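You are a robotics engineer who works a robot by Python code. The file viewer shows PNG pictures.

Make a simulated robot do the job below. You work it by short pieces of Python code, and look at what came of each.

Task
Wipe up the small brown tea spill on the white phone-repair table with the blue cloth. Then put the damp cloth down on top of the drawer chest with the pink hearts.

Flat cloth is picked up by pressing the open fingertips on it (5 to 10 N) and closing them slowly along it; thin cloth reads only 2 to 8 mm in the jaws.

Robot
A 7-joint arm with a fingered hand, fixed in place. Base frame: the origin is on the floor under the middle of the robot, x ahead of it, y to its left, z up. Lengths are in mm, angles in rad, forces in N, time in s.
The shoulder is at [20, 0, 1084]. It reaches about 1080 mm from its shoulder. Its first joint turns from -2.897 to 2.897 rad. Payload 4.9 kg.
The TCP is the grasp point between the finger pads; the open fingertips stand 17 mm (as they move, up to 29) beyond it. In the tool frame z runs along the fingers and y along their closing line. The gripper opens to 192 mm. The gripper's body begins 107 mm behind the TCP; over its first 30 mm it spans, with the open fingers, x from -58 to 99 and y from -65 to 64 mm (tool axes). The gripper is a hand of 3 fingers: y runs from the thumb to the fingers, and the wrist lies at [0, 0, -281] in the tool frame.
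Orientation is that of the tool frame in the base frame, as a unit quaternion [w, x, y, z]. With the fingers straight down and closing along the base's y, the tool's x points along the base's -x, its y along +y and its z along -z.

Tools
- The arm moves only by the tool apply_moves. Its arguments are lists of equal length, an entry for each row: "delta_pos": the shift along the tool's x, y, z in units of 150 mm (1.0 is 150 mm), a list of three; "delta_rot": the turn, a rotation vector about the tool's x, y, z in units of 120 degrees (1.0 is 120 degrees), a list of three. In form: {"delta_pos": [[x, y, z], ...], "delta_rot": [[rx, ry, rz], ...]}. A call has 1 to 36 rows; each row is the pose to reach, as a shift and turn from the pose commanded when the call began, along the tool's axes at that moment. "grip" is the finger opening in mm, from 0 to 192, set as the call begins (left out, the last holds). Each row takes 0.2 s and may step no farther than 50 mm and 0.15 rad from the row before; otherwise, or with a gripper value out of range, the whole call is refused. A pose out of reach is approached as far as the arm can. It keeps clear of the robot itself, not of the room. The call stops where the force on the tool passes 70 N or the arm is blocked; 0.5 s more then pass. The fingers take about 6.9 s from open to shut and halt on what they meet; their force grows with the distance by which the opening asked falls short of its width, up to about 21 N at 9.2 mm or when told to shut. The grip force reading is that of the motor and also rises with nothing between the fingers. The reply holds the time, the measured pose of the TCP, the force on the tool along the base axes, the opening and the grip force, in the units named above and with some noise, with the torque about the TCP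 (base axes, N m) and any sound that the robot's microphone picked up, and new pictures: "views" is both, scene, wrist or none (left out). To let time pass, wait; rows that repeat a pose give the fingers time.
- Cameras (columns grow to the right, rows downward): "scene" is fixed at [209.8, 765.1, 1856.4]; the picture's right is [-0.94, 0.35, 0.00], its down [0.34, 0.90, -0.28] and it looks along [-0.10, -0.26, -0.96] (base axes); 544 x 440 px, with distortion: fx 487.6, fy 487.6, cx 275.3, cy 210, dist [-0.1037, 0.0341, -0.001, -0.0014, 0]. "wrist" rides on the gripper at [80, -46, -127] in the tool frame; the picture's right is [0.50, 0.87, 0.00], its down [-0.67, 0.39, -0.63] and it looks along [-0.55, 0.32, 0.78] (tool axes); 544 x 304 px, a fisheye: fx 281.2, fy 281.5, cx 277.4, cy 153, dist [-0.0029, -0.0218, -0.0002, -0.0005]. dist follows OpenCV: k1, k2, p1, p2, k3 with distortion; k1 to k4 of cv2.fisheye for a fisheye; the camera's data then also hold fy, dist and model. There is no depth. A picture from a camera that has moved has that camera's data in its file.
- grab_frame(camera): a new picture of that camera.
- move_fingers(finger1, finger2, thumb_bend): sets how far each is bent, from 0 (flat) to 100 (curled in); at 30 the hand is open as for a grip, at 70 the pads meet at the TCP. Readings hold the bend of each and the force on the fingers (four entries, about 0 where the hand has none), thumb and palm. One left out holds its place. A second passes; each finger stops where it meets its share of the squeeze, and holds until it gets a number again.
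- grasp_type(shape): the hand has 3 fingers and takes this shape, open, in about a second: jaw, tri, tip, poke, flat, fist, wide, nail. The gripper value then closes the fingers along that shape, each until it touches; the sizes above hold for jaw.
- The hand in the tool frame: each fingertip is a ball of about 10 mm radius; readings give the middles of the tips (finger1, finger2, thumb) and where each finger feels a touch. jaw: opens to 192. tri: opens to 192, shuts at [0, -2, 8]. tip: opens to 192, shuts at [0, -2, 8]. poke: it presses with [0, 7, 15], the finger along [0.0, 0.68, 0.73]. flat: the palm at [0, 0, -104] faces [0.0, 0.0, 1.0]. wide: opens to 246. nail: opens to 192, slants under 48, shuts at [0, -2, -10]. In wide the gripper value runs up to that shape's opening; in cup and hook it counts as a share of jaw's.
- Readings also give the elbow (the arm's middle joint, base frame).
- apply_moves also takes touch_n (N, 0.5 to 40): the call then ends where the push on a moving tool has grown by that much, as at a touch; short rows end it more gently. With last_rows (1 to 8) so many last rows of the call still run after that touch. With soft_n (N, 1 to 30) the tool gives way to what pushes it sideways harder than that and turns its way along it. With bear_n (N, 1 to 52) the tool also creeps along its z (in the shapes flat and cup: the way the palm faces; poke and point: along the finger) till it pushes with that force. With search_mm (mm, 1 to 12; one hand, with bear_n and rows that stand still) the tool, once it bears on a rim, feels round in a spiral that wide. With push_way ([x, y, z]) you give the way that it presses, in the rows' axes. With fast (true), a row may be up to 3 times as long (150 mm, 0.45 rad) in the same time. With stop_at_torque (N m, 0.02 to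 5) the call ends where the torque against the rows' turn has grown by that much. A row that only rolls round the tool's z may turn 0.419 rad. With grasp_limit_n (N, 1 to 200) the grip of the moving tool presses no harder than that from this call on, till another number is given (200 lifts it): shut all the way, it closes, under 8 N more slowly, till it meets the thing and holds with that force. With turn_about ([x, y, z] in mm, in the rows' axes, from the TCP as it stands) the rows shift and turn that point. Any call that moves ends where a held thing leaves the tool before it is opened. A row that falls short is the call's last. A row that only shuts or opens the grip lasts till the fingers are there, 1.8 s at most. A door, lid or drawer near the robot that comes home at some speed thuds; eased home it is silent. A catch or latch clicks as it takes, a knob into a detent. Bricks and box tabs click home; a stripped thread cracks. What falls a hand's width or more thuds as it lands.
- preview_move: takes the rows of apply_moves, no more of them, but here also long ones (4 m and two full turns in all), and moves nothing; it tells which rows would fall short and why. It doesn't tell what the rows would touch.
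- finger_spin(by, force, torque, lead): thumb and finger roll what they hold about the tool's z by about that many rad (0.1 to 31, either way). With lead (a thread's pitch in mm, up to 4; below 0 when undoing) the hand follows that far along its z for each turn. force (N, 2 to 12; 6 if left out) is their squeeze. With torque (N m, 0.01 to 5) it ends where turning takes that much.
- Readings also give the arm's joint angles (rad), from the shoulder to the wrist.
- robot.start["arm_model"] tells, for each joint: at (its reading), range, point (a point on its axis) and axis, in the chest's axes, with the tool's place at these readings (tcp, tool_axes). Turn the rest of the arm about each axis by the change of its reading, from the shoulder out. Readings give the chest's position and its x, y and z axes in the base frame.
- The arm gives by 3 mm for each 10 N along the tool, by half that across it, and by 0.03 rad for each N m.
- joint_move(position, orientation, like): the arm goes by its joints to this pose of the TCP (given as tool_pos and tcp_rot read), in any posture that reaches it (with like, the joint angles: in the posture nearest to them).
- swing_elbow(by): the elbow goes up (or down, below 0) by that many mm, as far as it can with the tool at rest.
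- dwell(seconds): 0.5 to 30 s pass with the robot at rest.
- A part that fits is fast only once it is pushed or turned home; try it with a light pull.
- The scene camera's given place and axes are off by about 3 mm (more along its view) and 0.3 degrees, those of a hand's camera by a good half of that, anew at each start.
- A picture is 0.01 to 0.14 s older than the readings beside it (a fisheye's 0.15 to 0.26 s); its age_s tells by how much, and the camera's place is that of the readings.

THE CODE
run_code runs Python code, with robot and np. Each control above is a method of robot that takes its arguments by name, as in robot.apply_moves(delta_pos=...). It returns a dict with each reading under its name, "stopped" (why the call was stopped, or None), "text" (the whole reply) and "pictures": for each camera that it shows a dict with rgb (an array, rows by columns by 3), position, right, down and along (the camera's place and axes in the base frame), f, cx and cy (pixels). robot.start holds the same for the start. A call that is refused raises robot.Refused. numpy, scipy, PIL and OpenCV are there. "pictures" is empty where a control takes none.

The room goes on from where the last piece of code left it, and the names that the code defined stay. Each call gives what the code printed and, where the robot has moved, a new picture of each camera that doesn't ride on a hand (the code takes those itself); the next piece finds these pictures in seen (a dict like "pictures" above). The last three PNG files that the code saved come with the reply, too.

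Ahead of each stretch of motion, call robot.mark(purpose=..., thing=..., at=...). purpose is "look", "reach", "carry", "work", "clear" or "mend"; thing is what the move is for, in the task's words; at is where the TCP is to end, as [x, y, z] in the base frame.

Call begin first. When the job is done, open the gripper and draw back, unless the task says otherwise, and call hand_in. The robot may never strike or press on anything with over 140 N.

Request:
begin()

```text
The code runs in /workdir/runs/start0.
clock: 0.0
tool_pos: [307.4, 347.3, 1277.6]
tcp_rot: [0.0, 0.001, 1.0, 0.0]
force: [1.1, 1.0, -0.1]
torque: [-0.01, -0.01, -0.03]
gripper_width: 191.8
gripper_force: 0.0
shape: jaw
bend: [30.0, 30.0, 30.0]
finger forces: [0.0, 0.0, 0.0, 0.0, 0.1, 0.1]
fingertips: [[90.6, 53.0, 8.3], [-90.9, 52.9, 7.6], [-0.7, -106.0, 7.8]]
joint angles: [-1.031, -0.002, -0.002, 1.398, 0.0, 1.749, -0.539]
elbow: [40.4, 33.9, 1445.1]
chest position: [-0.6, -0.1, 1084.6]
chest axes: [[1.0, -0.0002, 0.0], [0.0002, 1.0, -0.0001], [0.0, 0.0001, 1.0]]
at 0 s; pictures: scene
```

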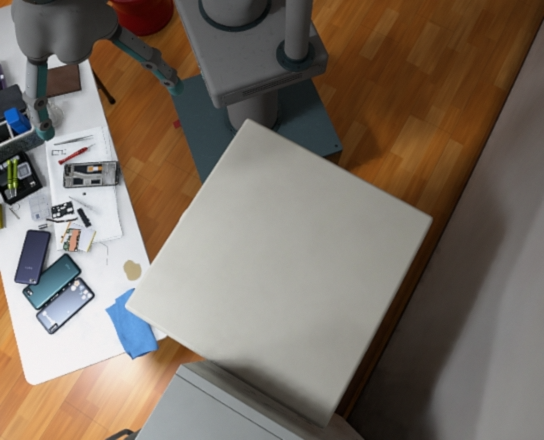

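```python
from PIL import Image
import cv2
print(robot.start.keys())
print(robot.start['arm_model'])
s=robot.grab_frame(camera='scene'); w=robot.grab_frame(camera='wrist')
print(s.keys())
S=s['pictures']['scene']; W=w['pictures']['wrist']
for P in (S,W):
    print({k:v for k,v in P.items() if k!='rgb'})
def save(P,name,sc=2,box=None):
    im=Image.fromarray(P['rgb'] if isinstance(P,dict) else P)
    if box: im=im.crop(box)
    im.resize((int(im.width*sc),int(im.height*sc)),Image.BICUBIC).save(name)
save(S,'s.png',2.5); save(W,'w.png',2.5); save(S,'sz.png',6,(60,220,220,390))
```

```text
dict_keys(['stopped', 'text', 'clock', 'tool_pos', 'tcp_rot', 'force', 'torque', 'gripper_width', 'gripper_force', 'shape', 'bend', 'finger forces', 'fingertips', 'joint angles', 'elbow', 'chest position', 'chest axes', 'pictures', 'arm_model'])
{'at': [-1.03149, -0.00192, -0.00262, 1.39714, -0.00017, 1.74882, -0.53913], 'range': [[-2.86234, 2.86234], [-1.46608, 2.05949], [-0.45379, 1.65806], [0.03491, 2.56563], [-2.86234, 2.86234], [-2.00713, 2.00713], [-3.00197, 3.00197]], 'point': [[20.0, -0.1, -173.2], [20.0, -0.1, 0.2], [19.8, -0.4, 181.1], [39.7, 32.9, 362.1], [104.2, 140.7, 425.0], [307.6, 347.6, 475.8], [307.6, 347.6, 405.8]], 'axis': [[0.0, 0.0001, -1.0], [-0.8581, 0.5135, 0.0], [-0.8581, 0.5135, 0.0], [-0.8581, 0.5135, 0.0], [0.5054, 0.8445, 0.1772], [-0.8581, 0.5136, -0.0001], [0.0001, 0.0, -1.0]], 'slides': [False, False, False, False, False, False, False], 'tcp': [307.6, 347.6, 194.6], 'tool_axes': [[-1.0, 0.0002, -0.0001], [0.0002, 1.0, 0.0], [0.0001, 0.0, -1.0]]}
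dict_keys(['stopped', 'text', 'taken', 'pictures'])
{'position': array([ 209.8,  765.1, 1856.4]), 'right': array([-0.9355,  0.3533,  0.    ]), 'down': array([ 0.3396,  0.8993, -0.2756]), 'along': array([-0.0974, -0.2578, -0.9613]), 'f': 487.6, 'cx': 275.3, 'cy': 210.0, 'fy': 487.6, 'dist': array([-0.1037,  0.0341, -0.001 , -0.0014,  0.    ]), 'model': 'radial', 'age_s': 0.046}
{'position': array([ 229.6,  301.4, 1406.6]), 'right': array([-4.999e-01,  8.661e-01, -3.000e-04]), 'down': array([0.6718, 0.388 , 0.6309]), 'along': array([ 0.5465,  0.3152, -0.7758]), 'f': 281.2, 'cx': 277.4, 'cy': 153.0, 'fy': 281.5, 'dist': array([-0.0029, -0.0218, -0.0002, -0.0005]), 'model': 'fisheye', 'age_s': 0.224}
at 0 s; pictures: s.png, w.png, sz.png
```

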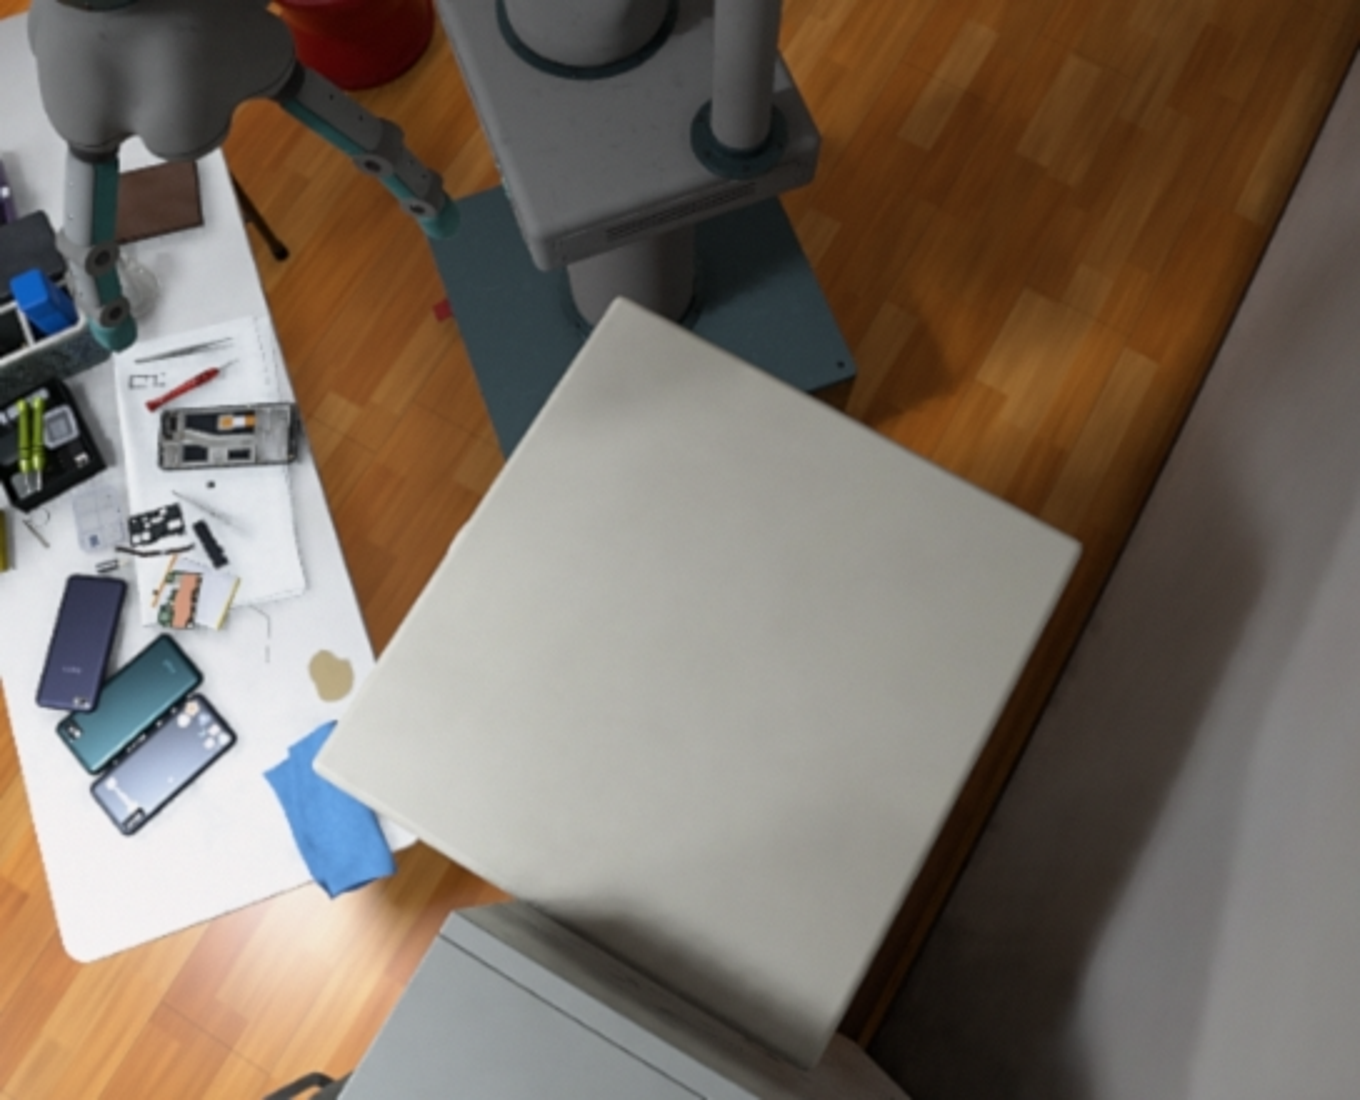

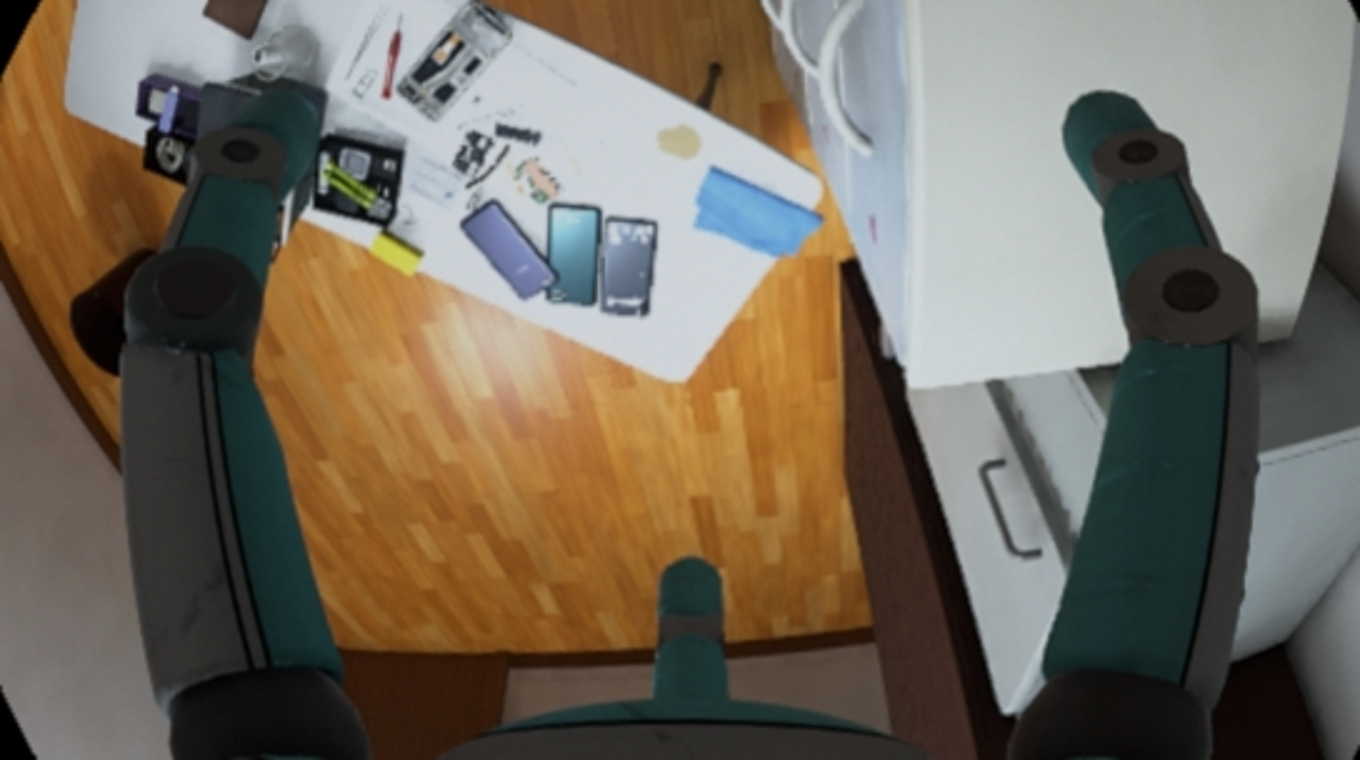

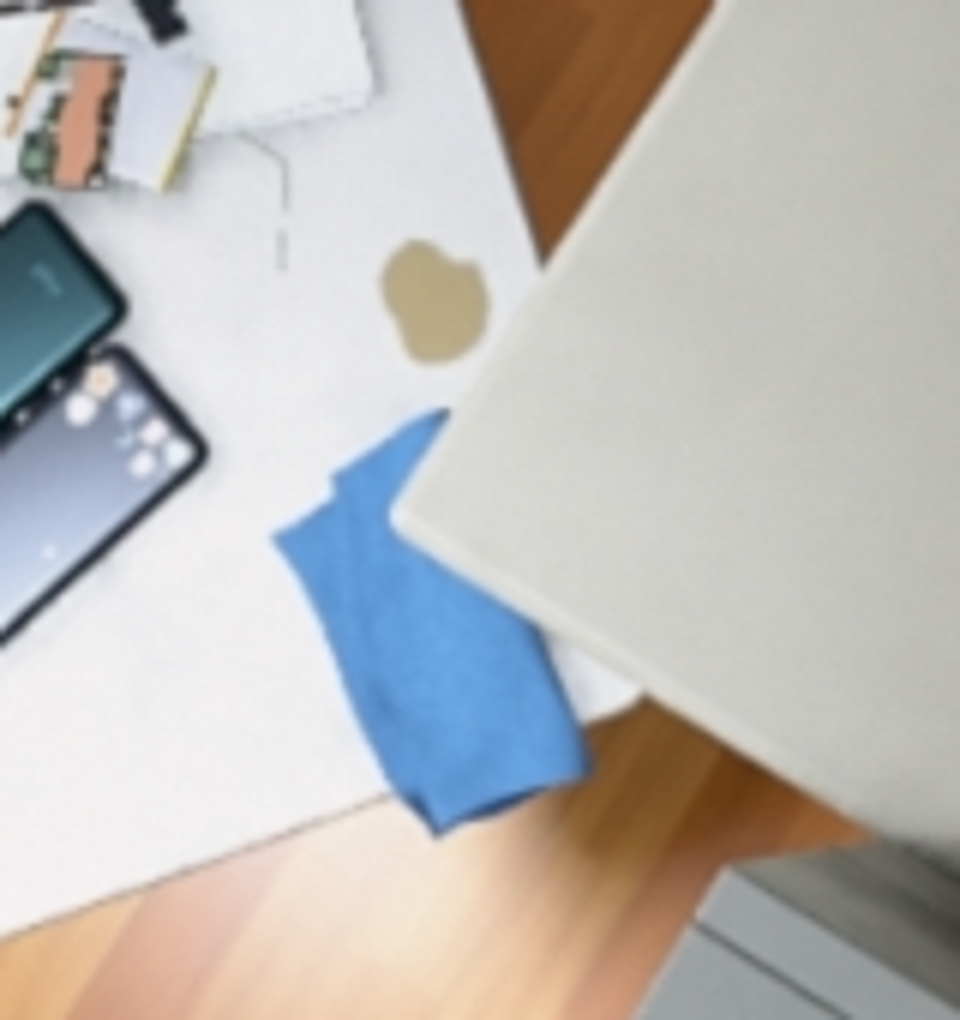

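```python
from scipy.spatial.transform import Rotation as Rot
def Kof(P): return np.array([[P['f'],0,P['cx']],[0,P['fy'],P['cy']],[0,0,1.]])
def Rof(P): return np.stack([P['right'],P['down'],P['along']],1)
def ray(P,u,v):
    pt=np.array([[[u,v]]],float)
    if P['model']=='fisheye': n=cv2.fisheye.undistortPoints(pt,Kof(P),np.array(P['dist'],float))[0,0]
    else: n=cv2.undistortPoints(pt,Kof(P),np.array(P['dist'],float))[0,0]
    d=Rof(P)@np.array([n[0],n[1],1.]); return np.array(P['position'],float),d/np.linalg.norm(d)
def onz(P,u,v,z):
    o,d=ray(P,u,v); return o+d*(z-o[2])/d[2]
def proj(P,X):
    X=np.atleast_2d(np.array(X,float)); c=(X-P['position'])@Rof(P)
    if P['model']=='fisheye':
        r=np.hypot(c[:,0],c[:,1]); th=np.arctan2(r,c[:,2]); k=P['dist']
        td=th*(1+k[0]*th**2+k[1]*th**4+k[2]*th**6+k[3]*th**8)
        return np.stack([P['cx']+P['f']*td*c[:,0]/r,P['cy']+P['fy']*td*c[:,1]/r],1)
    return cv2.projectPoints(c,np.zeros(3),np.zeros(3),Kof(P),np.array(P['dist'],float))[0][:,0]
def tri(*obs):
    A=np.zeros((3,3));b=np.zeros(3);rs=[ray(*o) for o in obs]
    for o,d in rs:
        M=np.eye(3)-np.outer(d,d);A+=M;b+=M@o
    X=np.linalg.solve(A,b)
    return X.round(1),[round(float(np.linalg.norm(np.cross(X-o,d))),1) for o,d in rs]
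def avg(cam,n=8):
    Ps=[robot.grab_frame(camera=cam)['pictures'][cam] for _ in range(n)]
    P=dict(Ps[-1]); P['rgb']=np.mean([p['rgb'] for p in Ps],0).round().astype(np.uint8)
    for k in('position','right','down','along'): P[k]=np.mean([p[k] for p in Ps],0)
    return P
S0=avg('scene');W0=avg('wrist')
print(W0['position'])
f=lambda x,y:(x/2.5-.5,y/2.5-.5)
g=lambda x,y:(60+x/6-.5,220+y/6-.5)
for n,a,b in [('spill',g(435,302),f(679,141)),('cloth c1',g(274,538),f(695,226)),('cloth c2',g(438,836),f(790,256)),('cloth c3',g(592,772),f(823,219)),('cloth c4',g(447,408),f(711,167)),('chest corner',g(392,515),f(908,388)),('table corner',f(72,958),f(682,381)),('screwdriver',f(150,407),f(387,98)),('chest far',f(817,1072),f(1292,336))]:
    print(n,tri((S0,*a),(W0,*b)))
save(W0,'wz.png',6,(230,0,400,170)); save(W0,'w.png',2.5);save(S0,'s.png',2.5)
```

```text
[ 229.6  301.4 1406.6]
spill (array([501.8, 434.7, 545.9]), [0.5, 0.5])
cloth c1 (array([598.5, 512.8, 548.6]), [2.1, 2.1])
cloth c2 (array([575.6, 658.8, 528.3]), [1.8, 1.8])
cloth c3 (array([497.6, 657.6, 546.8]), [0.9, 0.9])
cloth c4 (array([507.8, 485.6, 559.3]), [0.0, 0.0])
chest corner (array([ 431. ,  605.8, 1007.6]), [2.1, 2.1])
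table corner (array([843.2, 628.6, 549.7]), [4.2, 4.2])
screwdriver (array([610.2,  66.7, 568.4]), [0.4, 0.4])
chest far (array([ 179.3,  914.8, 1010. ]), [2.4, 2.4])
at 0 s; pictures: wz.png, w.png, s.png
```

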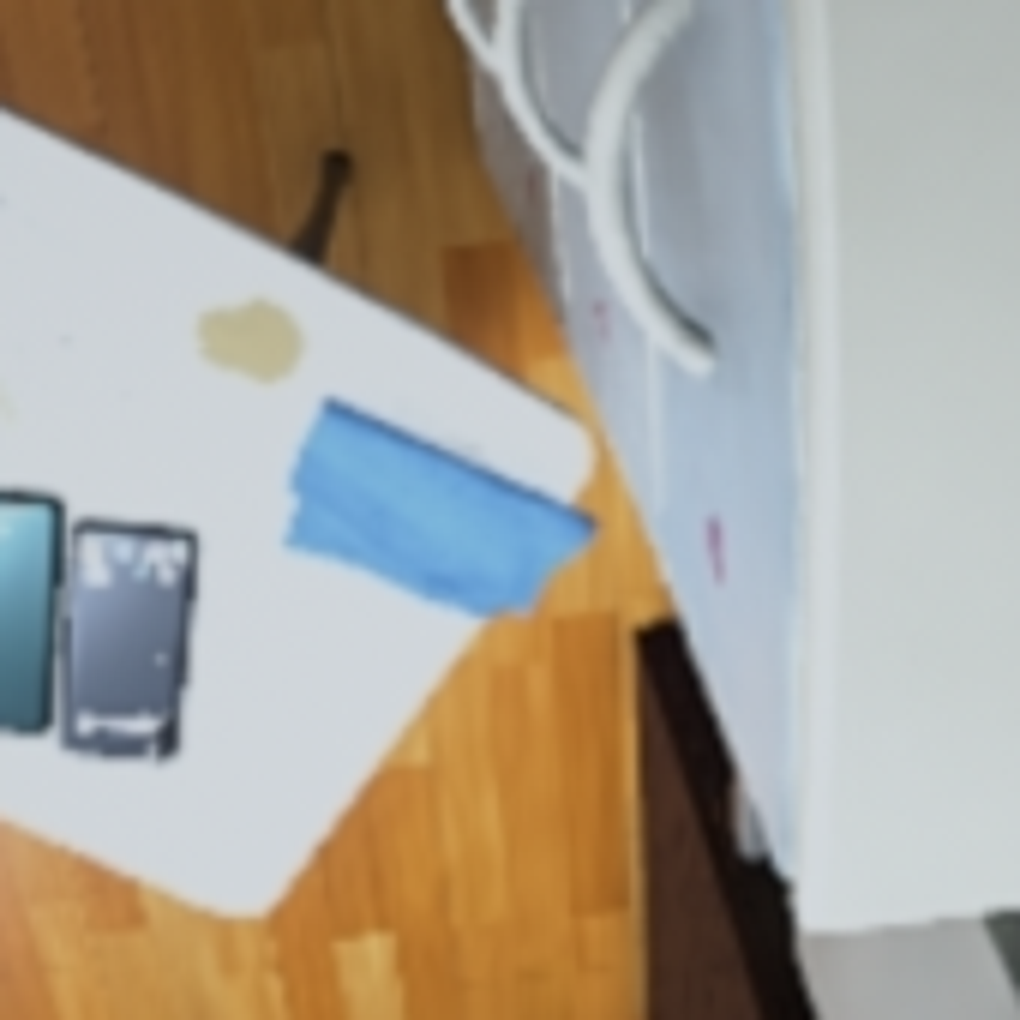

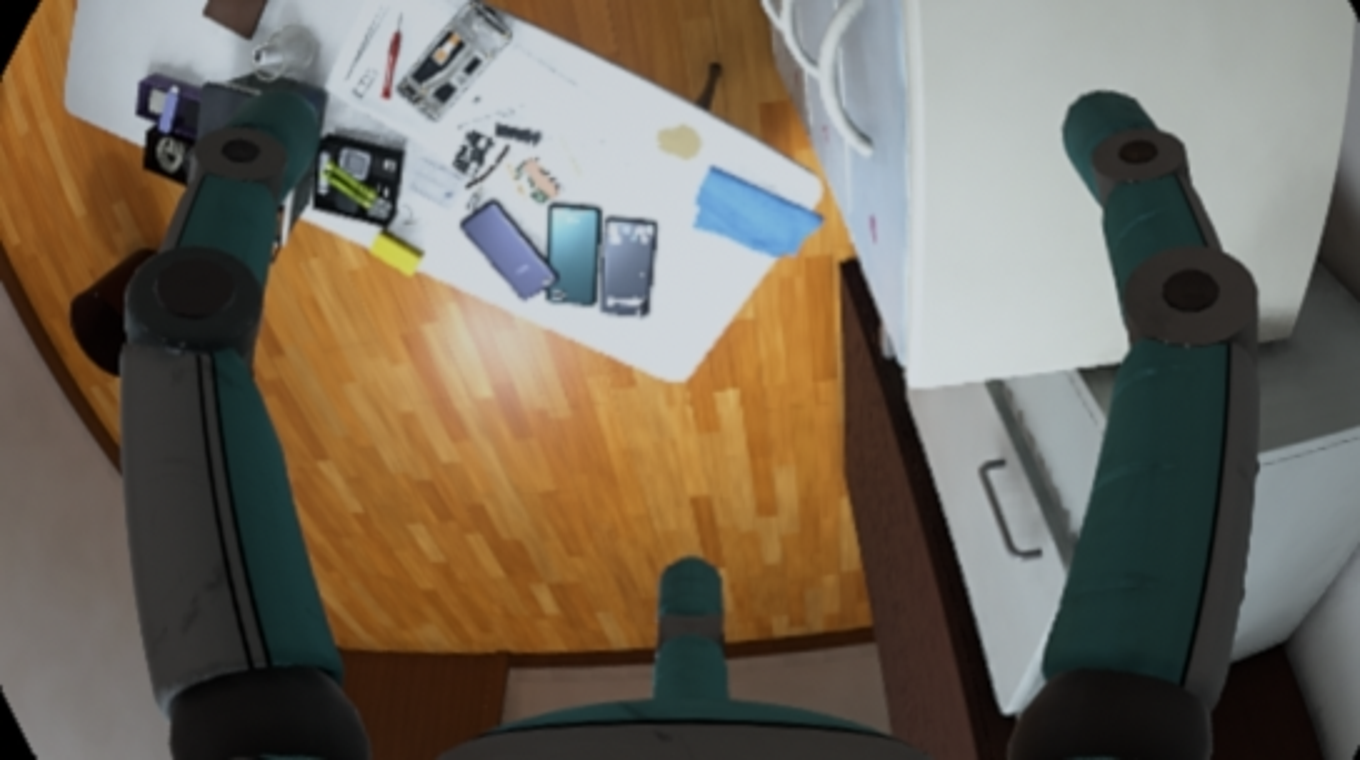

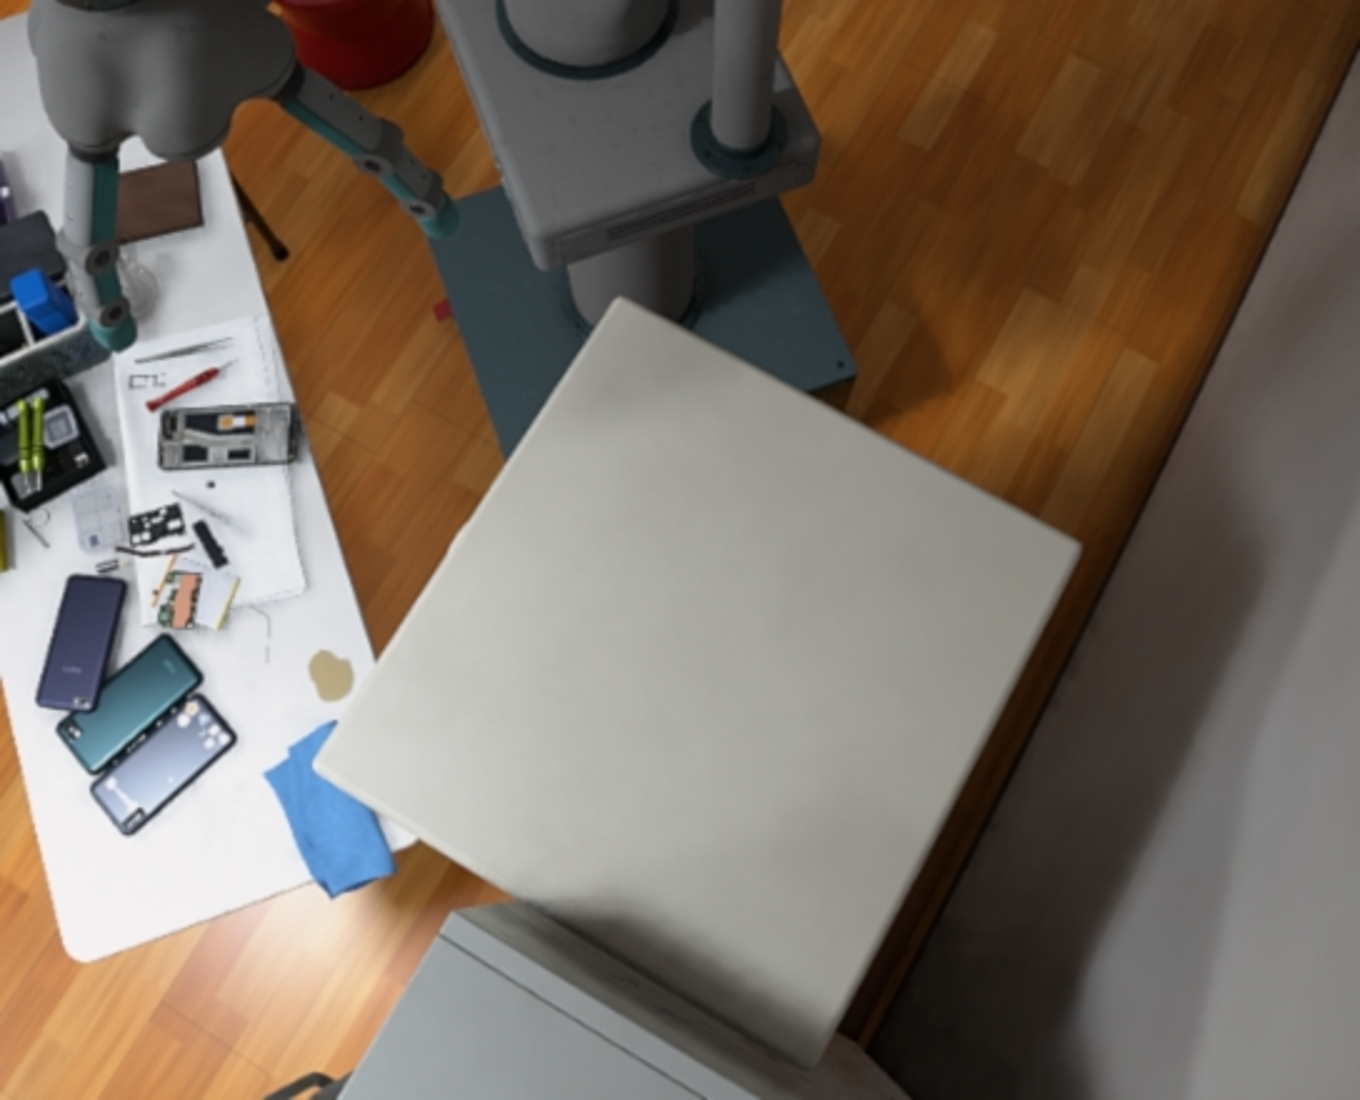

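```python
CH=np.array([onz(S0,*f(*p),1008) for p in [(313,766),(620,295),(1083,545),(817,1073)]]);print(CH.round())
def ortho(P,z,x0,x1,y0,y1,sc=2,grid=50):
    xs=np.arange(x0,x1,1/sc);ys=np.arange(y1,y0,-1/sc)
    X,Y=np.meshgrid(xs,ys);uv=proj(P,np.stack([X.ravel(),Y.ravel(),np.full(X.size,z,float)],1)).astype(np.float32)
    im=cv2.remap(P['rgb'],uv[:,0].reshape(X.shape),uv[:,1].reshape(X.shape),cv2.INTER_CUBIC)
    im=np.ascontiguousarray(im)
    if grid:
        ov=im.copy()
        for x in range(int(np.ceil(x0/grid)*grid),x1,grid):
            cv2.line(ov,(int((x-x0)*sc),0),(int((x-x0)*sc),im.shape[0]),(255,0,0),1);
        for y in range(int(np.ceil(y0/grid)*grid),y1,grid):
            cv2.line(ov,(0,int((y1-y)*sc)),(im.shape[1],int((y1-y)*sc)),(255,0,0),1)
        im=cv2.addWeighted(im,.75,ov,.25,0)
        for x in range(int(np.ceil(x0/grid)*grid),x1,grid): cv2.putText(im,str(x),(int((x-x0)*sc)+2,12),0,.45,(255,0,0),1)
        for y in range(int(np.ceil(y0/grid)*grid),y1,grid): cv2.putText(im,str(y),(2,int((y1-y)*sc)-2),0,.45,(255,0,0),1)
    return im
Image.fromarray(np.hstack([ortho(S0,547,400,750,280,720,2),ortho(W0,547,400,750,280,720,2)])).save('o.png')
print(robot.start['joint angles'])
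```

```text
[[ 429.  607. 1008.]
 [ 108.  346. 1008.]
 [-140.  652. 1008.]
 [ 177.  916. 1008.]]
[-1.031, -0.002, -0.002, 1.398, 0.0, 1.749, -0.539]
at 0 s; pictures: o.png
```

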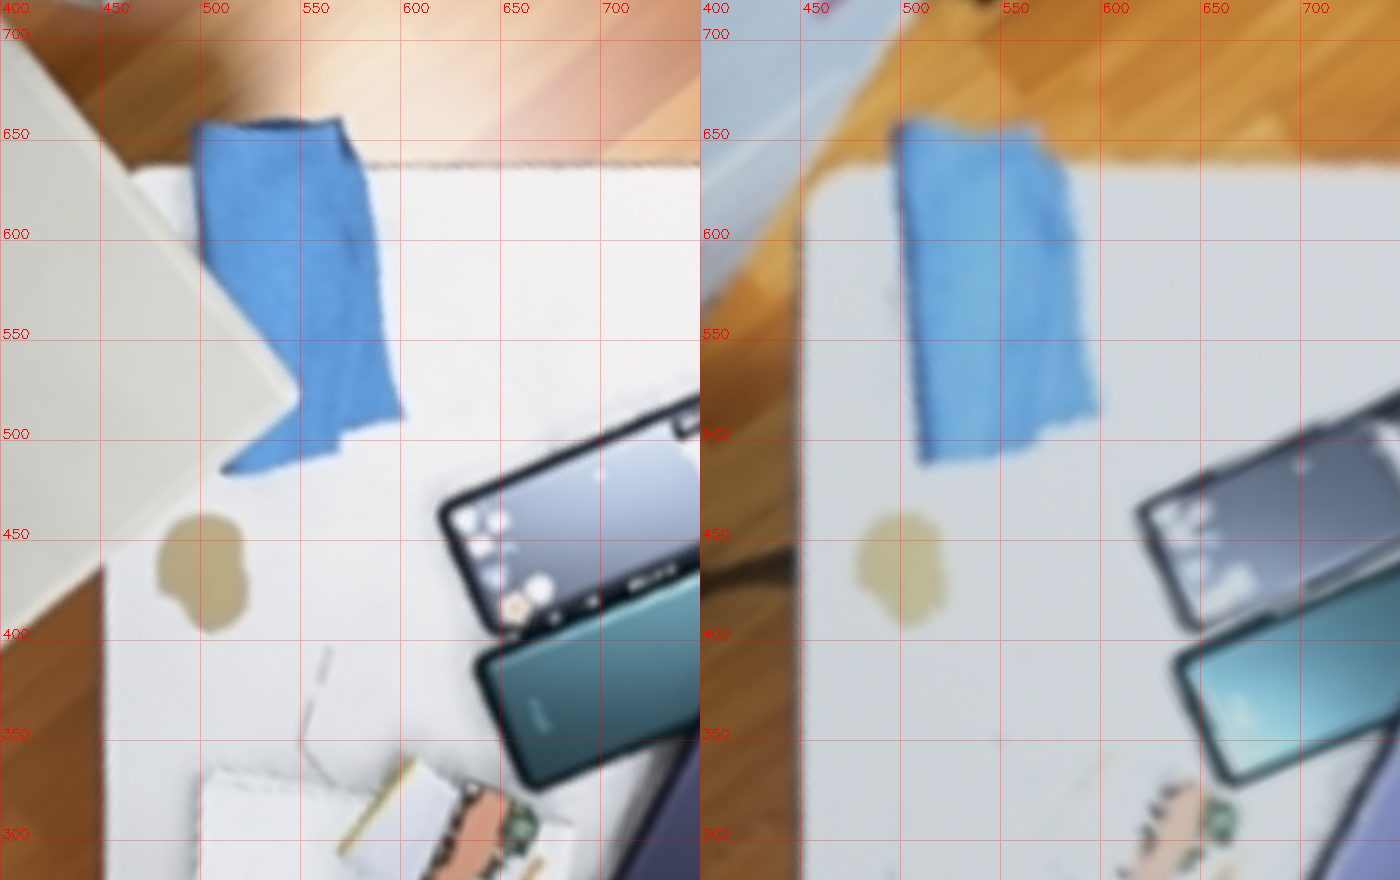

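```python
def q2R(q): return Rot.from_quat([q[1],q[2],q[3],q[0]])
RD=Rot.from_matrix(np.diag([-1.,1,-1]))
cmd_p=np.array(robot.start['tool_pos'],float); cmd_R=q2R(robot.start['tcp_rot'])
def show(r):
    print({k:r.get(k) for k in('stopped','clock','tool_pos','tcp_rot','force','torque','gripper_width','gripper_force','finger forces','fingertips','joint angles','elbow')})
def rows(ps,Rs):
    dp=[(cmd_R.inv().apply(np.array(p)-cmd_p)/150).tolist() for p in ps]
    dr=[((cmd_R.inv()*R).as_rotvec()/np.radians(120)).tolist() for R in Rs]
    return dict(delta_pos=dp,delta_rot=dr)
def bez(ctrl,n,R1=None,ease=True):
    from math import comb
    C=np.array([cmd_p]+[np.array(c,float) for c in ctrl]);m=len(C)-1
    t=np.linspace(0,1,400);B=sum(comb(m,i)*(t**i*(1-t)**(m-i))[:,None]*C[i] for i in range(m+1))
    s=np.r_[0,np.cumsum(np.linalg.norm(np.diff(B,axis=0),axis=1))];s/=s[-1]
    u=np.arange(1,n+1)/n
    if ease:u=.5-.5*np.cos(np.pi*u)
    ps=np.stack([np.interp(u,s,B[:,k]) for k in range(3)],1)
    R1=cmd_R if R1 is None else R1
    rv=(cmd_R.inv()*R1).as_rotvec()
    return ps,[cmd_R*Rot.from_rotvec(rv*a) for a in u]
def go(ps,Rs,**kw):
    global cmd_p,cmd_R,last
    r=robot.apply_moves(**rows(ps,Rs),**kw);last=r
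    if r['stopped'] or 'bear_n' in kw or 'touch_n' in kw:
        cmd_p=np.array(r['tool_pos'],float); cmd_R=Rs[-1] if not r['stopped'] else q2R(r['tcp_rot'])
    else: cmd_p=np.array(ps[-1],float);cmd_R=Rs[-1]
    show(r);return r
AM=robot.start['arm_model']
def fk(q):
    pts=np.array(AM['point']+[AM['tcp']],float);ax=np.array(AM['axis'],float)
    for i in range(7):
        R=Rot.from_rotvec(ax[i]/np.linalg.norm(ax[i])*(q[i]-AM['at'][i]))
        pts[i+1:]=R.apply(pts[i+1:]-pts[i])+pts[i]
        if i<6: ax[i+1:]=R.apply(ax[i+1:])
    return pts+np.array([0,0,1084.]),ax
Rg=Rot.from_euler('z',5,degrees=True)*RD
ps,Rs=bez([(520,400,1150),(556,490,770)],26,Rg)
print(robot.preview_move(**rows(list(ps)+[(548,538,575),(495,400,570)],Rs+[Rg,Rg]))['text'])
robot.mark(purpose='reach',thing='blue cloth',at=[546,538,580])
r=go(ps,Rs,grip=56)
print(fk(r['joint angles'])[0].round())
S1=avg('scene',4);W1=avg('wrist',4)
save(S1,'s.png',2.5);save(W1,'w.png',2.5)
```

```text
every row is in reach
fingertips at the last pose, as now bent (base frame): [[400.0, 445.0, 563.0], [581.0, 462.0, 563.0], [505.0, 295.0, 563.0]]
{'stopped': None, 'clock': 5.5, 'tool_pos': [555.2, 491.4, 771.5], 'tcp_rot': [-0.002, -0.043, 0.999, 0.001], 'force': [-0.2, 0.3, -0.4], 'torque': [-0.01, 0.02, 0.01], 'gripper_width': 55.6, 'gripper_force': 0.1, 'finger forces': [0.0, 0.0, 0.1, 0.0, 0.0, 0.1], 'fingertips': [[32.4, 18.6, 7.2], [-33.0, 19.7, 8.4], [-0.3, -38.4, 7.7]], 'joint angles': [-0.836, 0.986, 0.197, 0.876, 0.005, 1.084, -0.826], 'elbow': [245.5, 249.6, 1214.1]}
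[[  20.   -0.  911.]
 [  20.   -0. 1084.]
 [ 121.  112. 1184.]
 [ 243.  247. 1216.]
 [ 336.  349. 1188.]
 [ 556.  491. 1053.]
 [ 556.  491.  983.]
 [ 555.  492.  772.]]
at 6 s; pictures: scene, s.png, w.png
```

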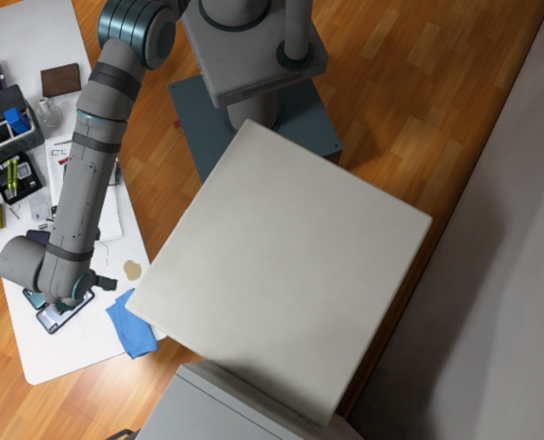

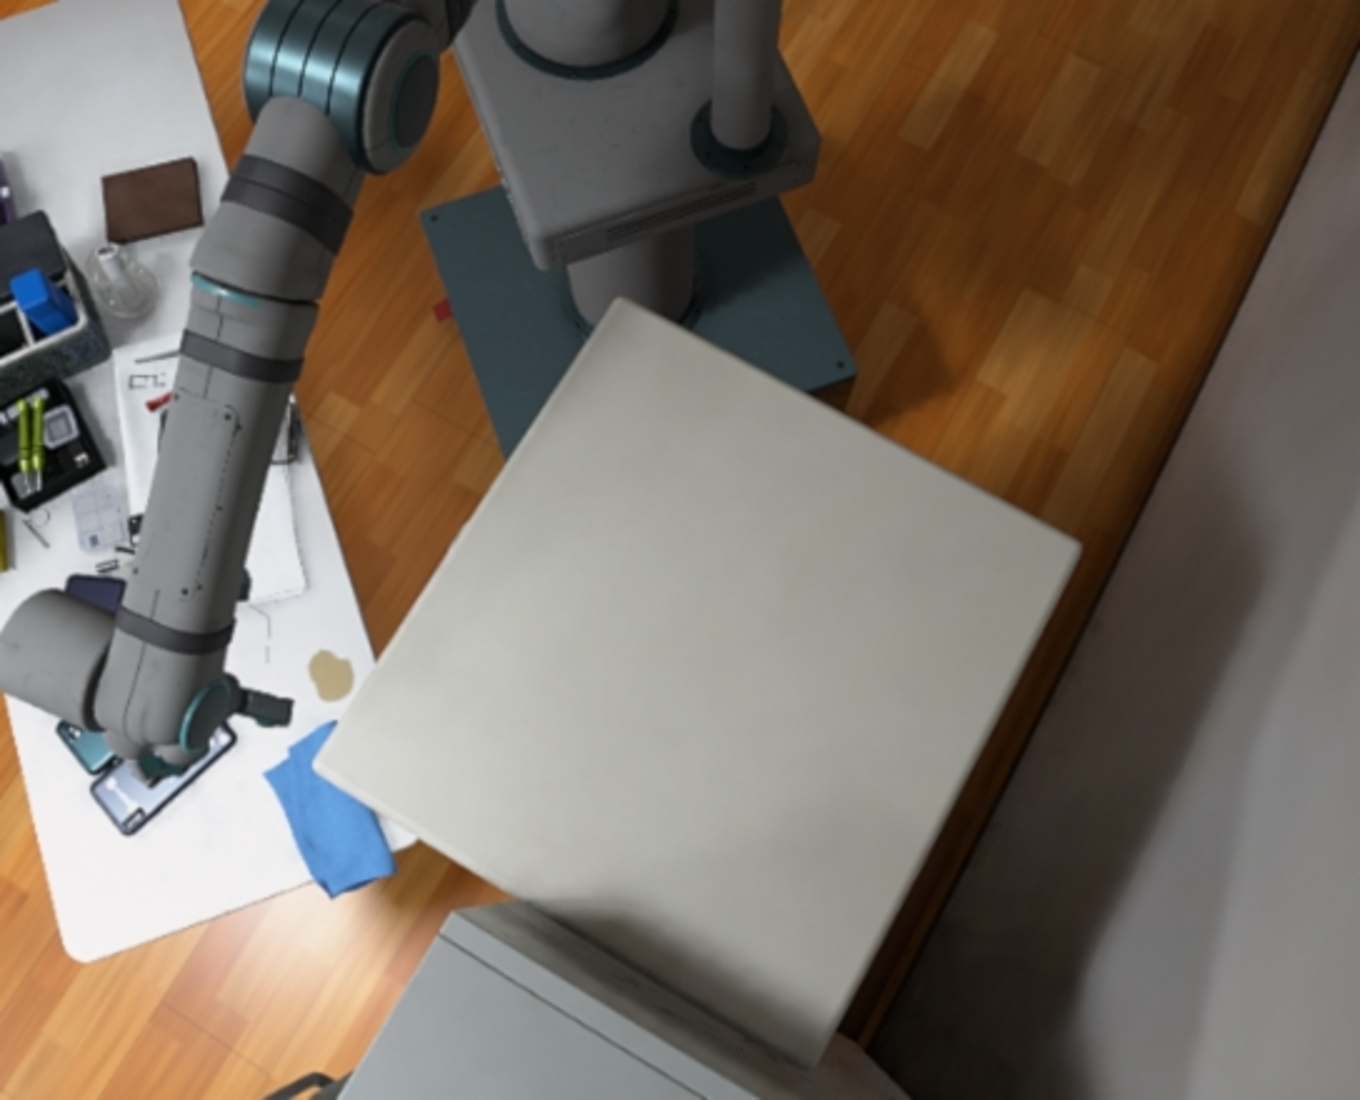

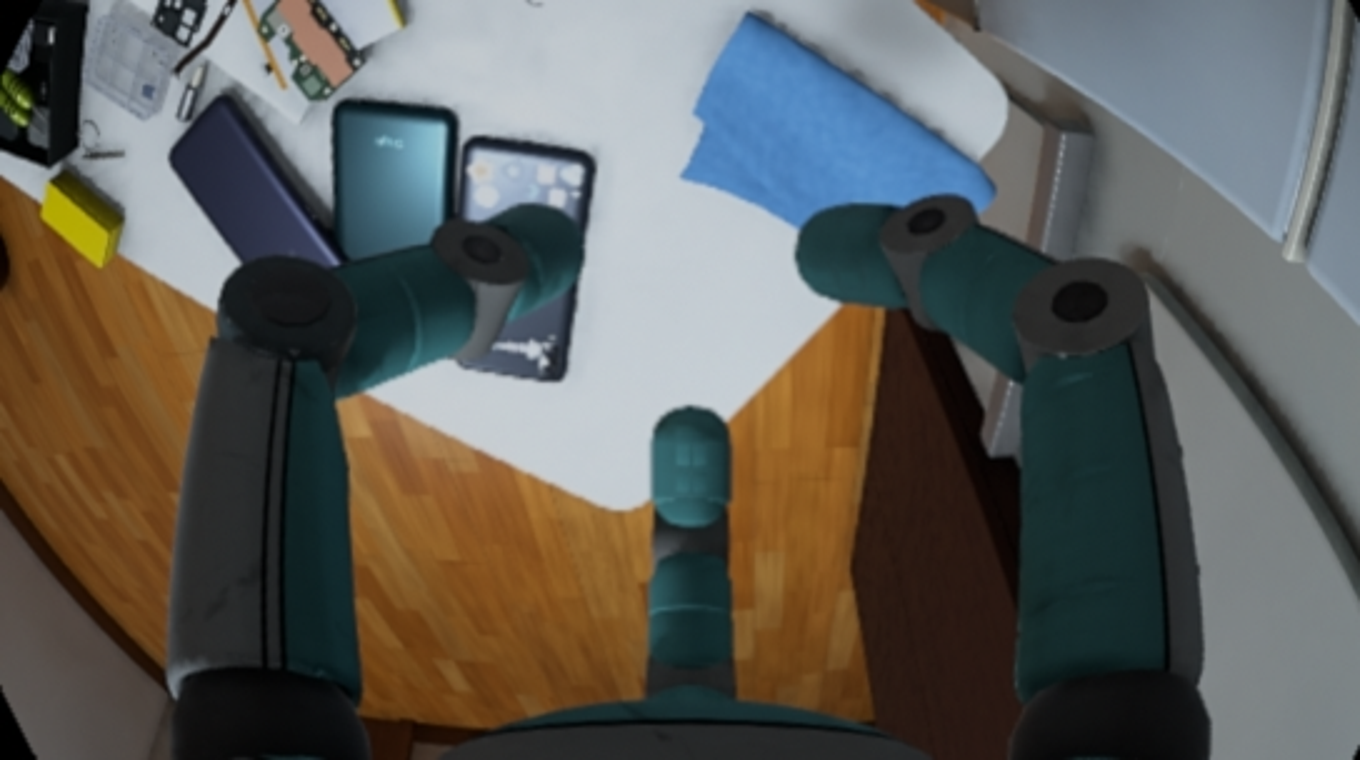

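```python
print('c1',tri((S0,*g(274,538)),(W0,*f(695,226)),(W1,*f(681,176))))
print('c4',tri((S0,*g(447,408)),(W0,*f(711,167)),(W1,*f(748,14))))
print('notch',tri((S0,*g(331,478)),(W1,*f(692,113))))
Image.fromarray(np.hstack([ortho(S0,547,400,750,280,720,2),ortho(W1,547,400,750,280,720,2)])).save('o.png')
pts,ax=fk(last['joint angles'])
im=cv2.resize(S1['rgb'],None,fx=2.5,fy=2.5,interpolation=cv2.INTER_CUBIC)
def draw(im,P,X,c,sc=2.5):
    for u in proj(P,X): cv2.circle(im,(int((u[0]+.5)*sc),int((u[1]+.5)*sc)),2,c,-1)
wc=pts[5]+ax[5]*68.3
draw(im,S1,np.linspace(pts[4],wc,15),(255,0,0))
draw(im,S1,[wc+ax[5]*k for k in (10,20,30,40,50,60)],(255,255,0))
Image.fromarray(im[200:950,:600]).save('s.png')
im=cv2.resize(W1['rgb'],None,fx=2.5,fy=2.5,interpolation=cv2.INTER_CUBIC)
draw(im,W1,[(429,607,z) for z in range(0,1008,25)],(255,0,0))
Image.fromarray(im).save('w.png')
def gap(p):
    d=np.array(p[:2])-[20,0];a=np.arctan2(d[1],d[0])+np.arcsin(68.3/np.linalg.norm(d))
    return np.cos(a)*607-np.sin(a)*409
for p in[(556,490),(546,540),(548,535),(490,470),(485,440)]:print(p,gap(p))
```

```text
c1 (array([598.5, 513.3, 550.7]), [1.6, 2.8, 1.8])
c4 (array([507.7, 487. , 561.7]), [0.9, 1.9, 2.8])
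notch (array([565.7, 497.6, 559.8]), [0.1, 0.1])
(556, 490) 104.37276755020116
(546, 540) 64.77194698580541
(548, 535) 69.35263432538363
(490, 470) 65.44389785590846
(485, 440) 82.67384058885864
at 6 s; pictures: o.png, s.png, w.png
```

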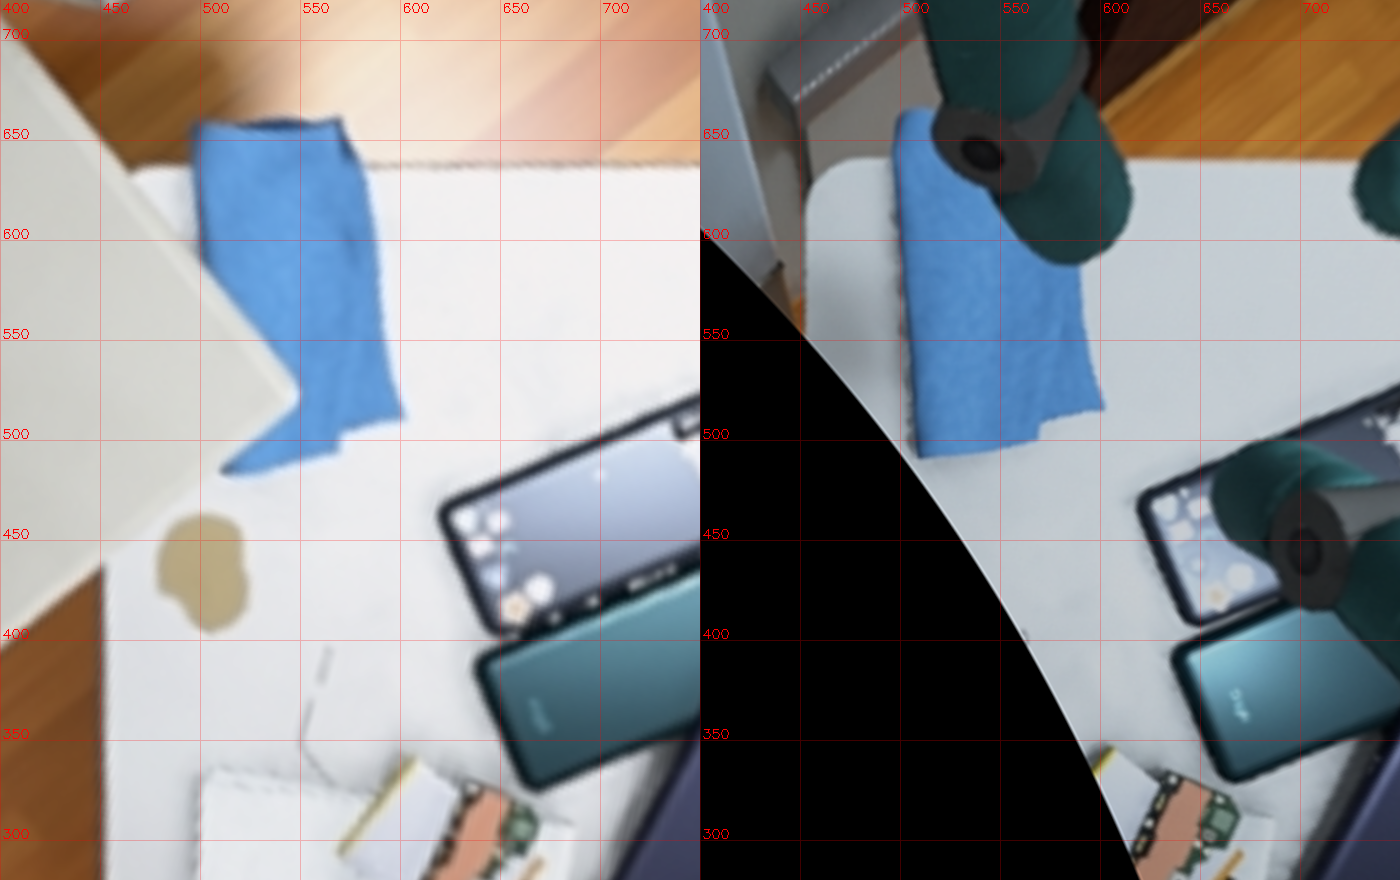

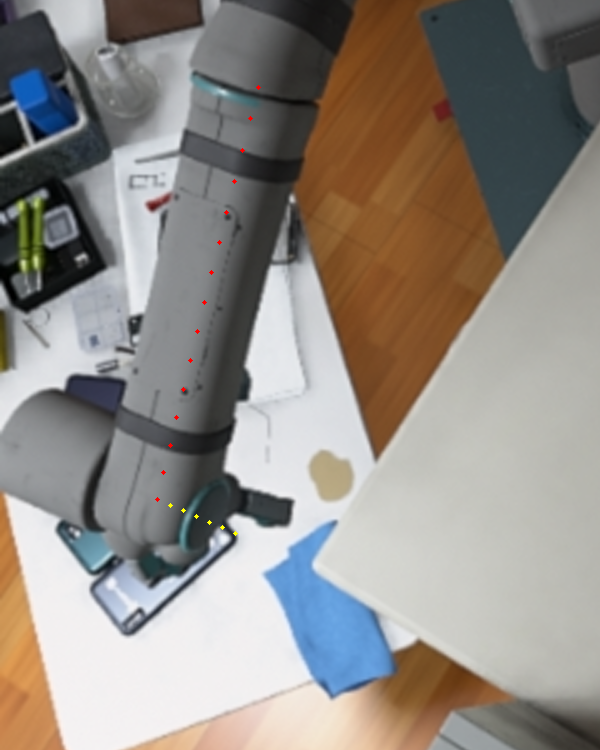

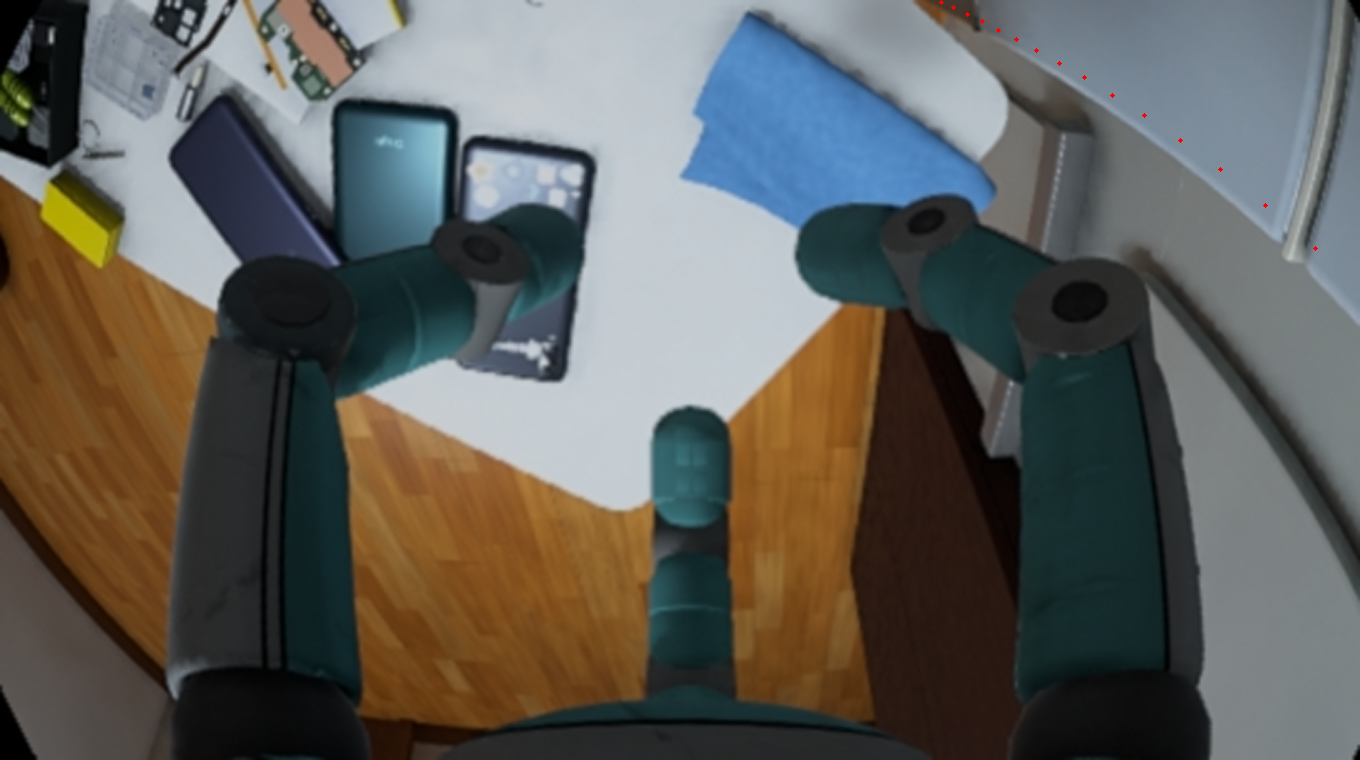

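```python
robot.mark(purpose='reach',thing='blue cloth',at=[546,544,567])
ps,Rs=bez([(548,540,690),(546,544,588)],10,Rg)
r=go(ps,Rs)
if not r['stopped'] and np.linalg.norm(r['force'])<4:
    ps,Rs=bez([(546,544,558)],10,Rg,ease=False)
    r=go(ps,Rs,touch_n=4)
W2=avg('wrist',3);save(W2,'w.png',2.5)
```

```text
{'stopped': None, 'clock': 7.8, 'tool_pos': [545.9, 543.6, 587.0], 'tcp_rot': [-0.002, -0.044, 0.999, 0.001], 'force': [-0.5, 0.2, 0.5], 'torque': [-0.04, 0.01, -0.01], 'gripper_width': 55.6, 'gripper_force': 0.0, 'finger forces': [0.0, 0.0, 0.0, 0.1, 0.1, 0.0], 'fingertips': [[32.4, 18.6, 7.2], [-33.0, 19.7, 8.4], [-0.3, -38.4, 7.7]], 'joint angles': [-0.89, 1.648, -0.003, 0.377, 0.005, 1.122, -0.771], 'elbow': [244.8, 279.5, 1017.1]}
{'stopped': "stopped in row 9: the force on the tool changed by as much as was asked; the commanded pose now lies on the row's line, as far along as the tool got", 'clock': 10.0, 'tool_pos': [546.4, 544.5, 572.6], 'tcp_rot': [-0.001, -0.043, 0.999, 0.001], 'force': [0.1, 0.3, 1.5], 'torque': [-0.02, -0.03, 0.0], 'gripper_width': 55.7, 'gripper_force': 0.0, 'finger forces': [0.0, 0.0, 0.0, 0.0, 0.1, 0.0], 'fingertips': [[32.4, 18.6, 7.2], [-33.0, 19.7, 8.4], [-0.3, -38.4, 7.7]], 'joint angles': [-0.892, 1.834, -0.162, 0.295, 0.003, 1.175, -0.768], 'elbow': [238.9, 274.6, 980.3]}
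at 10 s; pictures: scene, w.png
```

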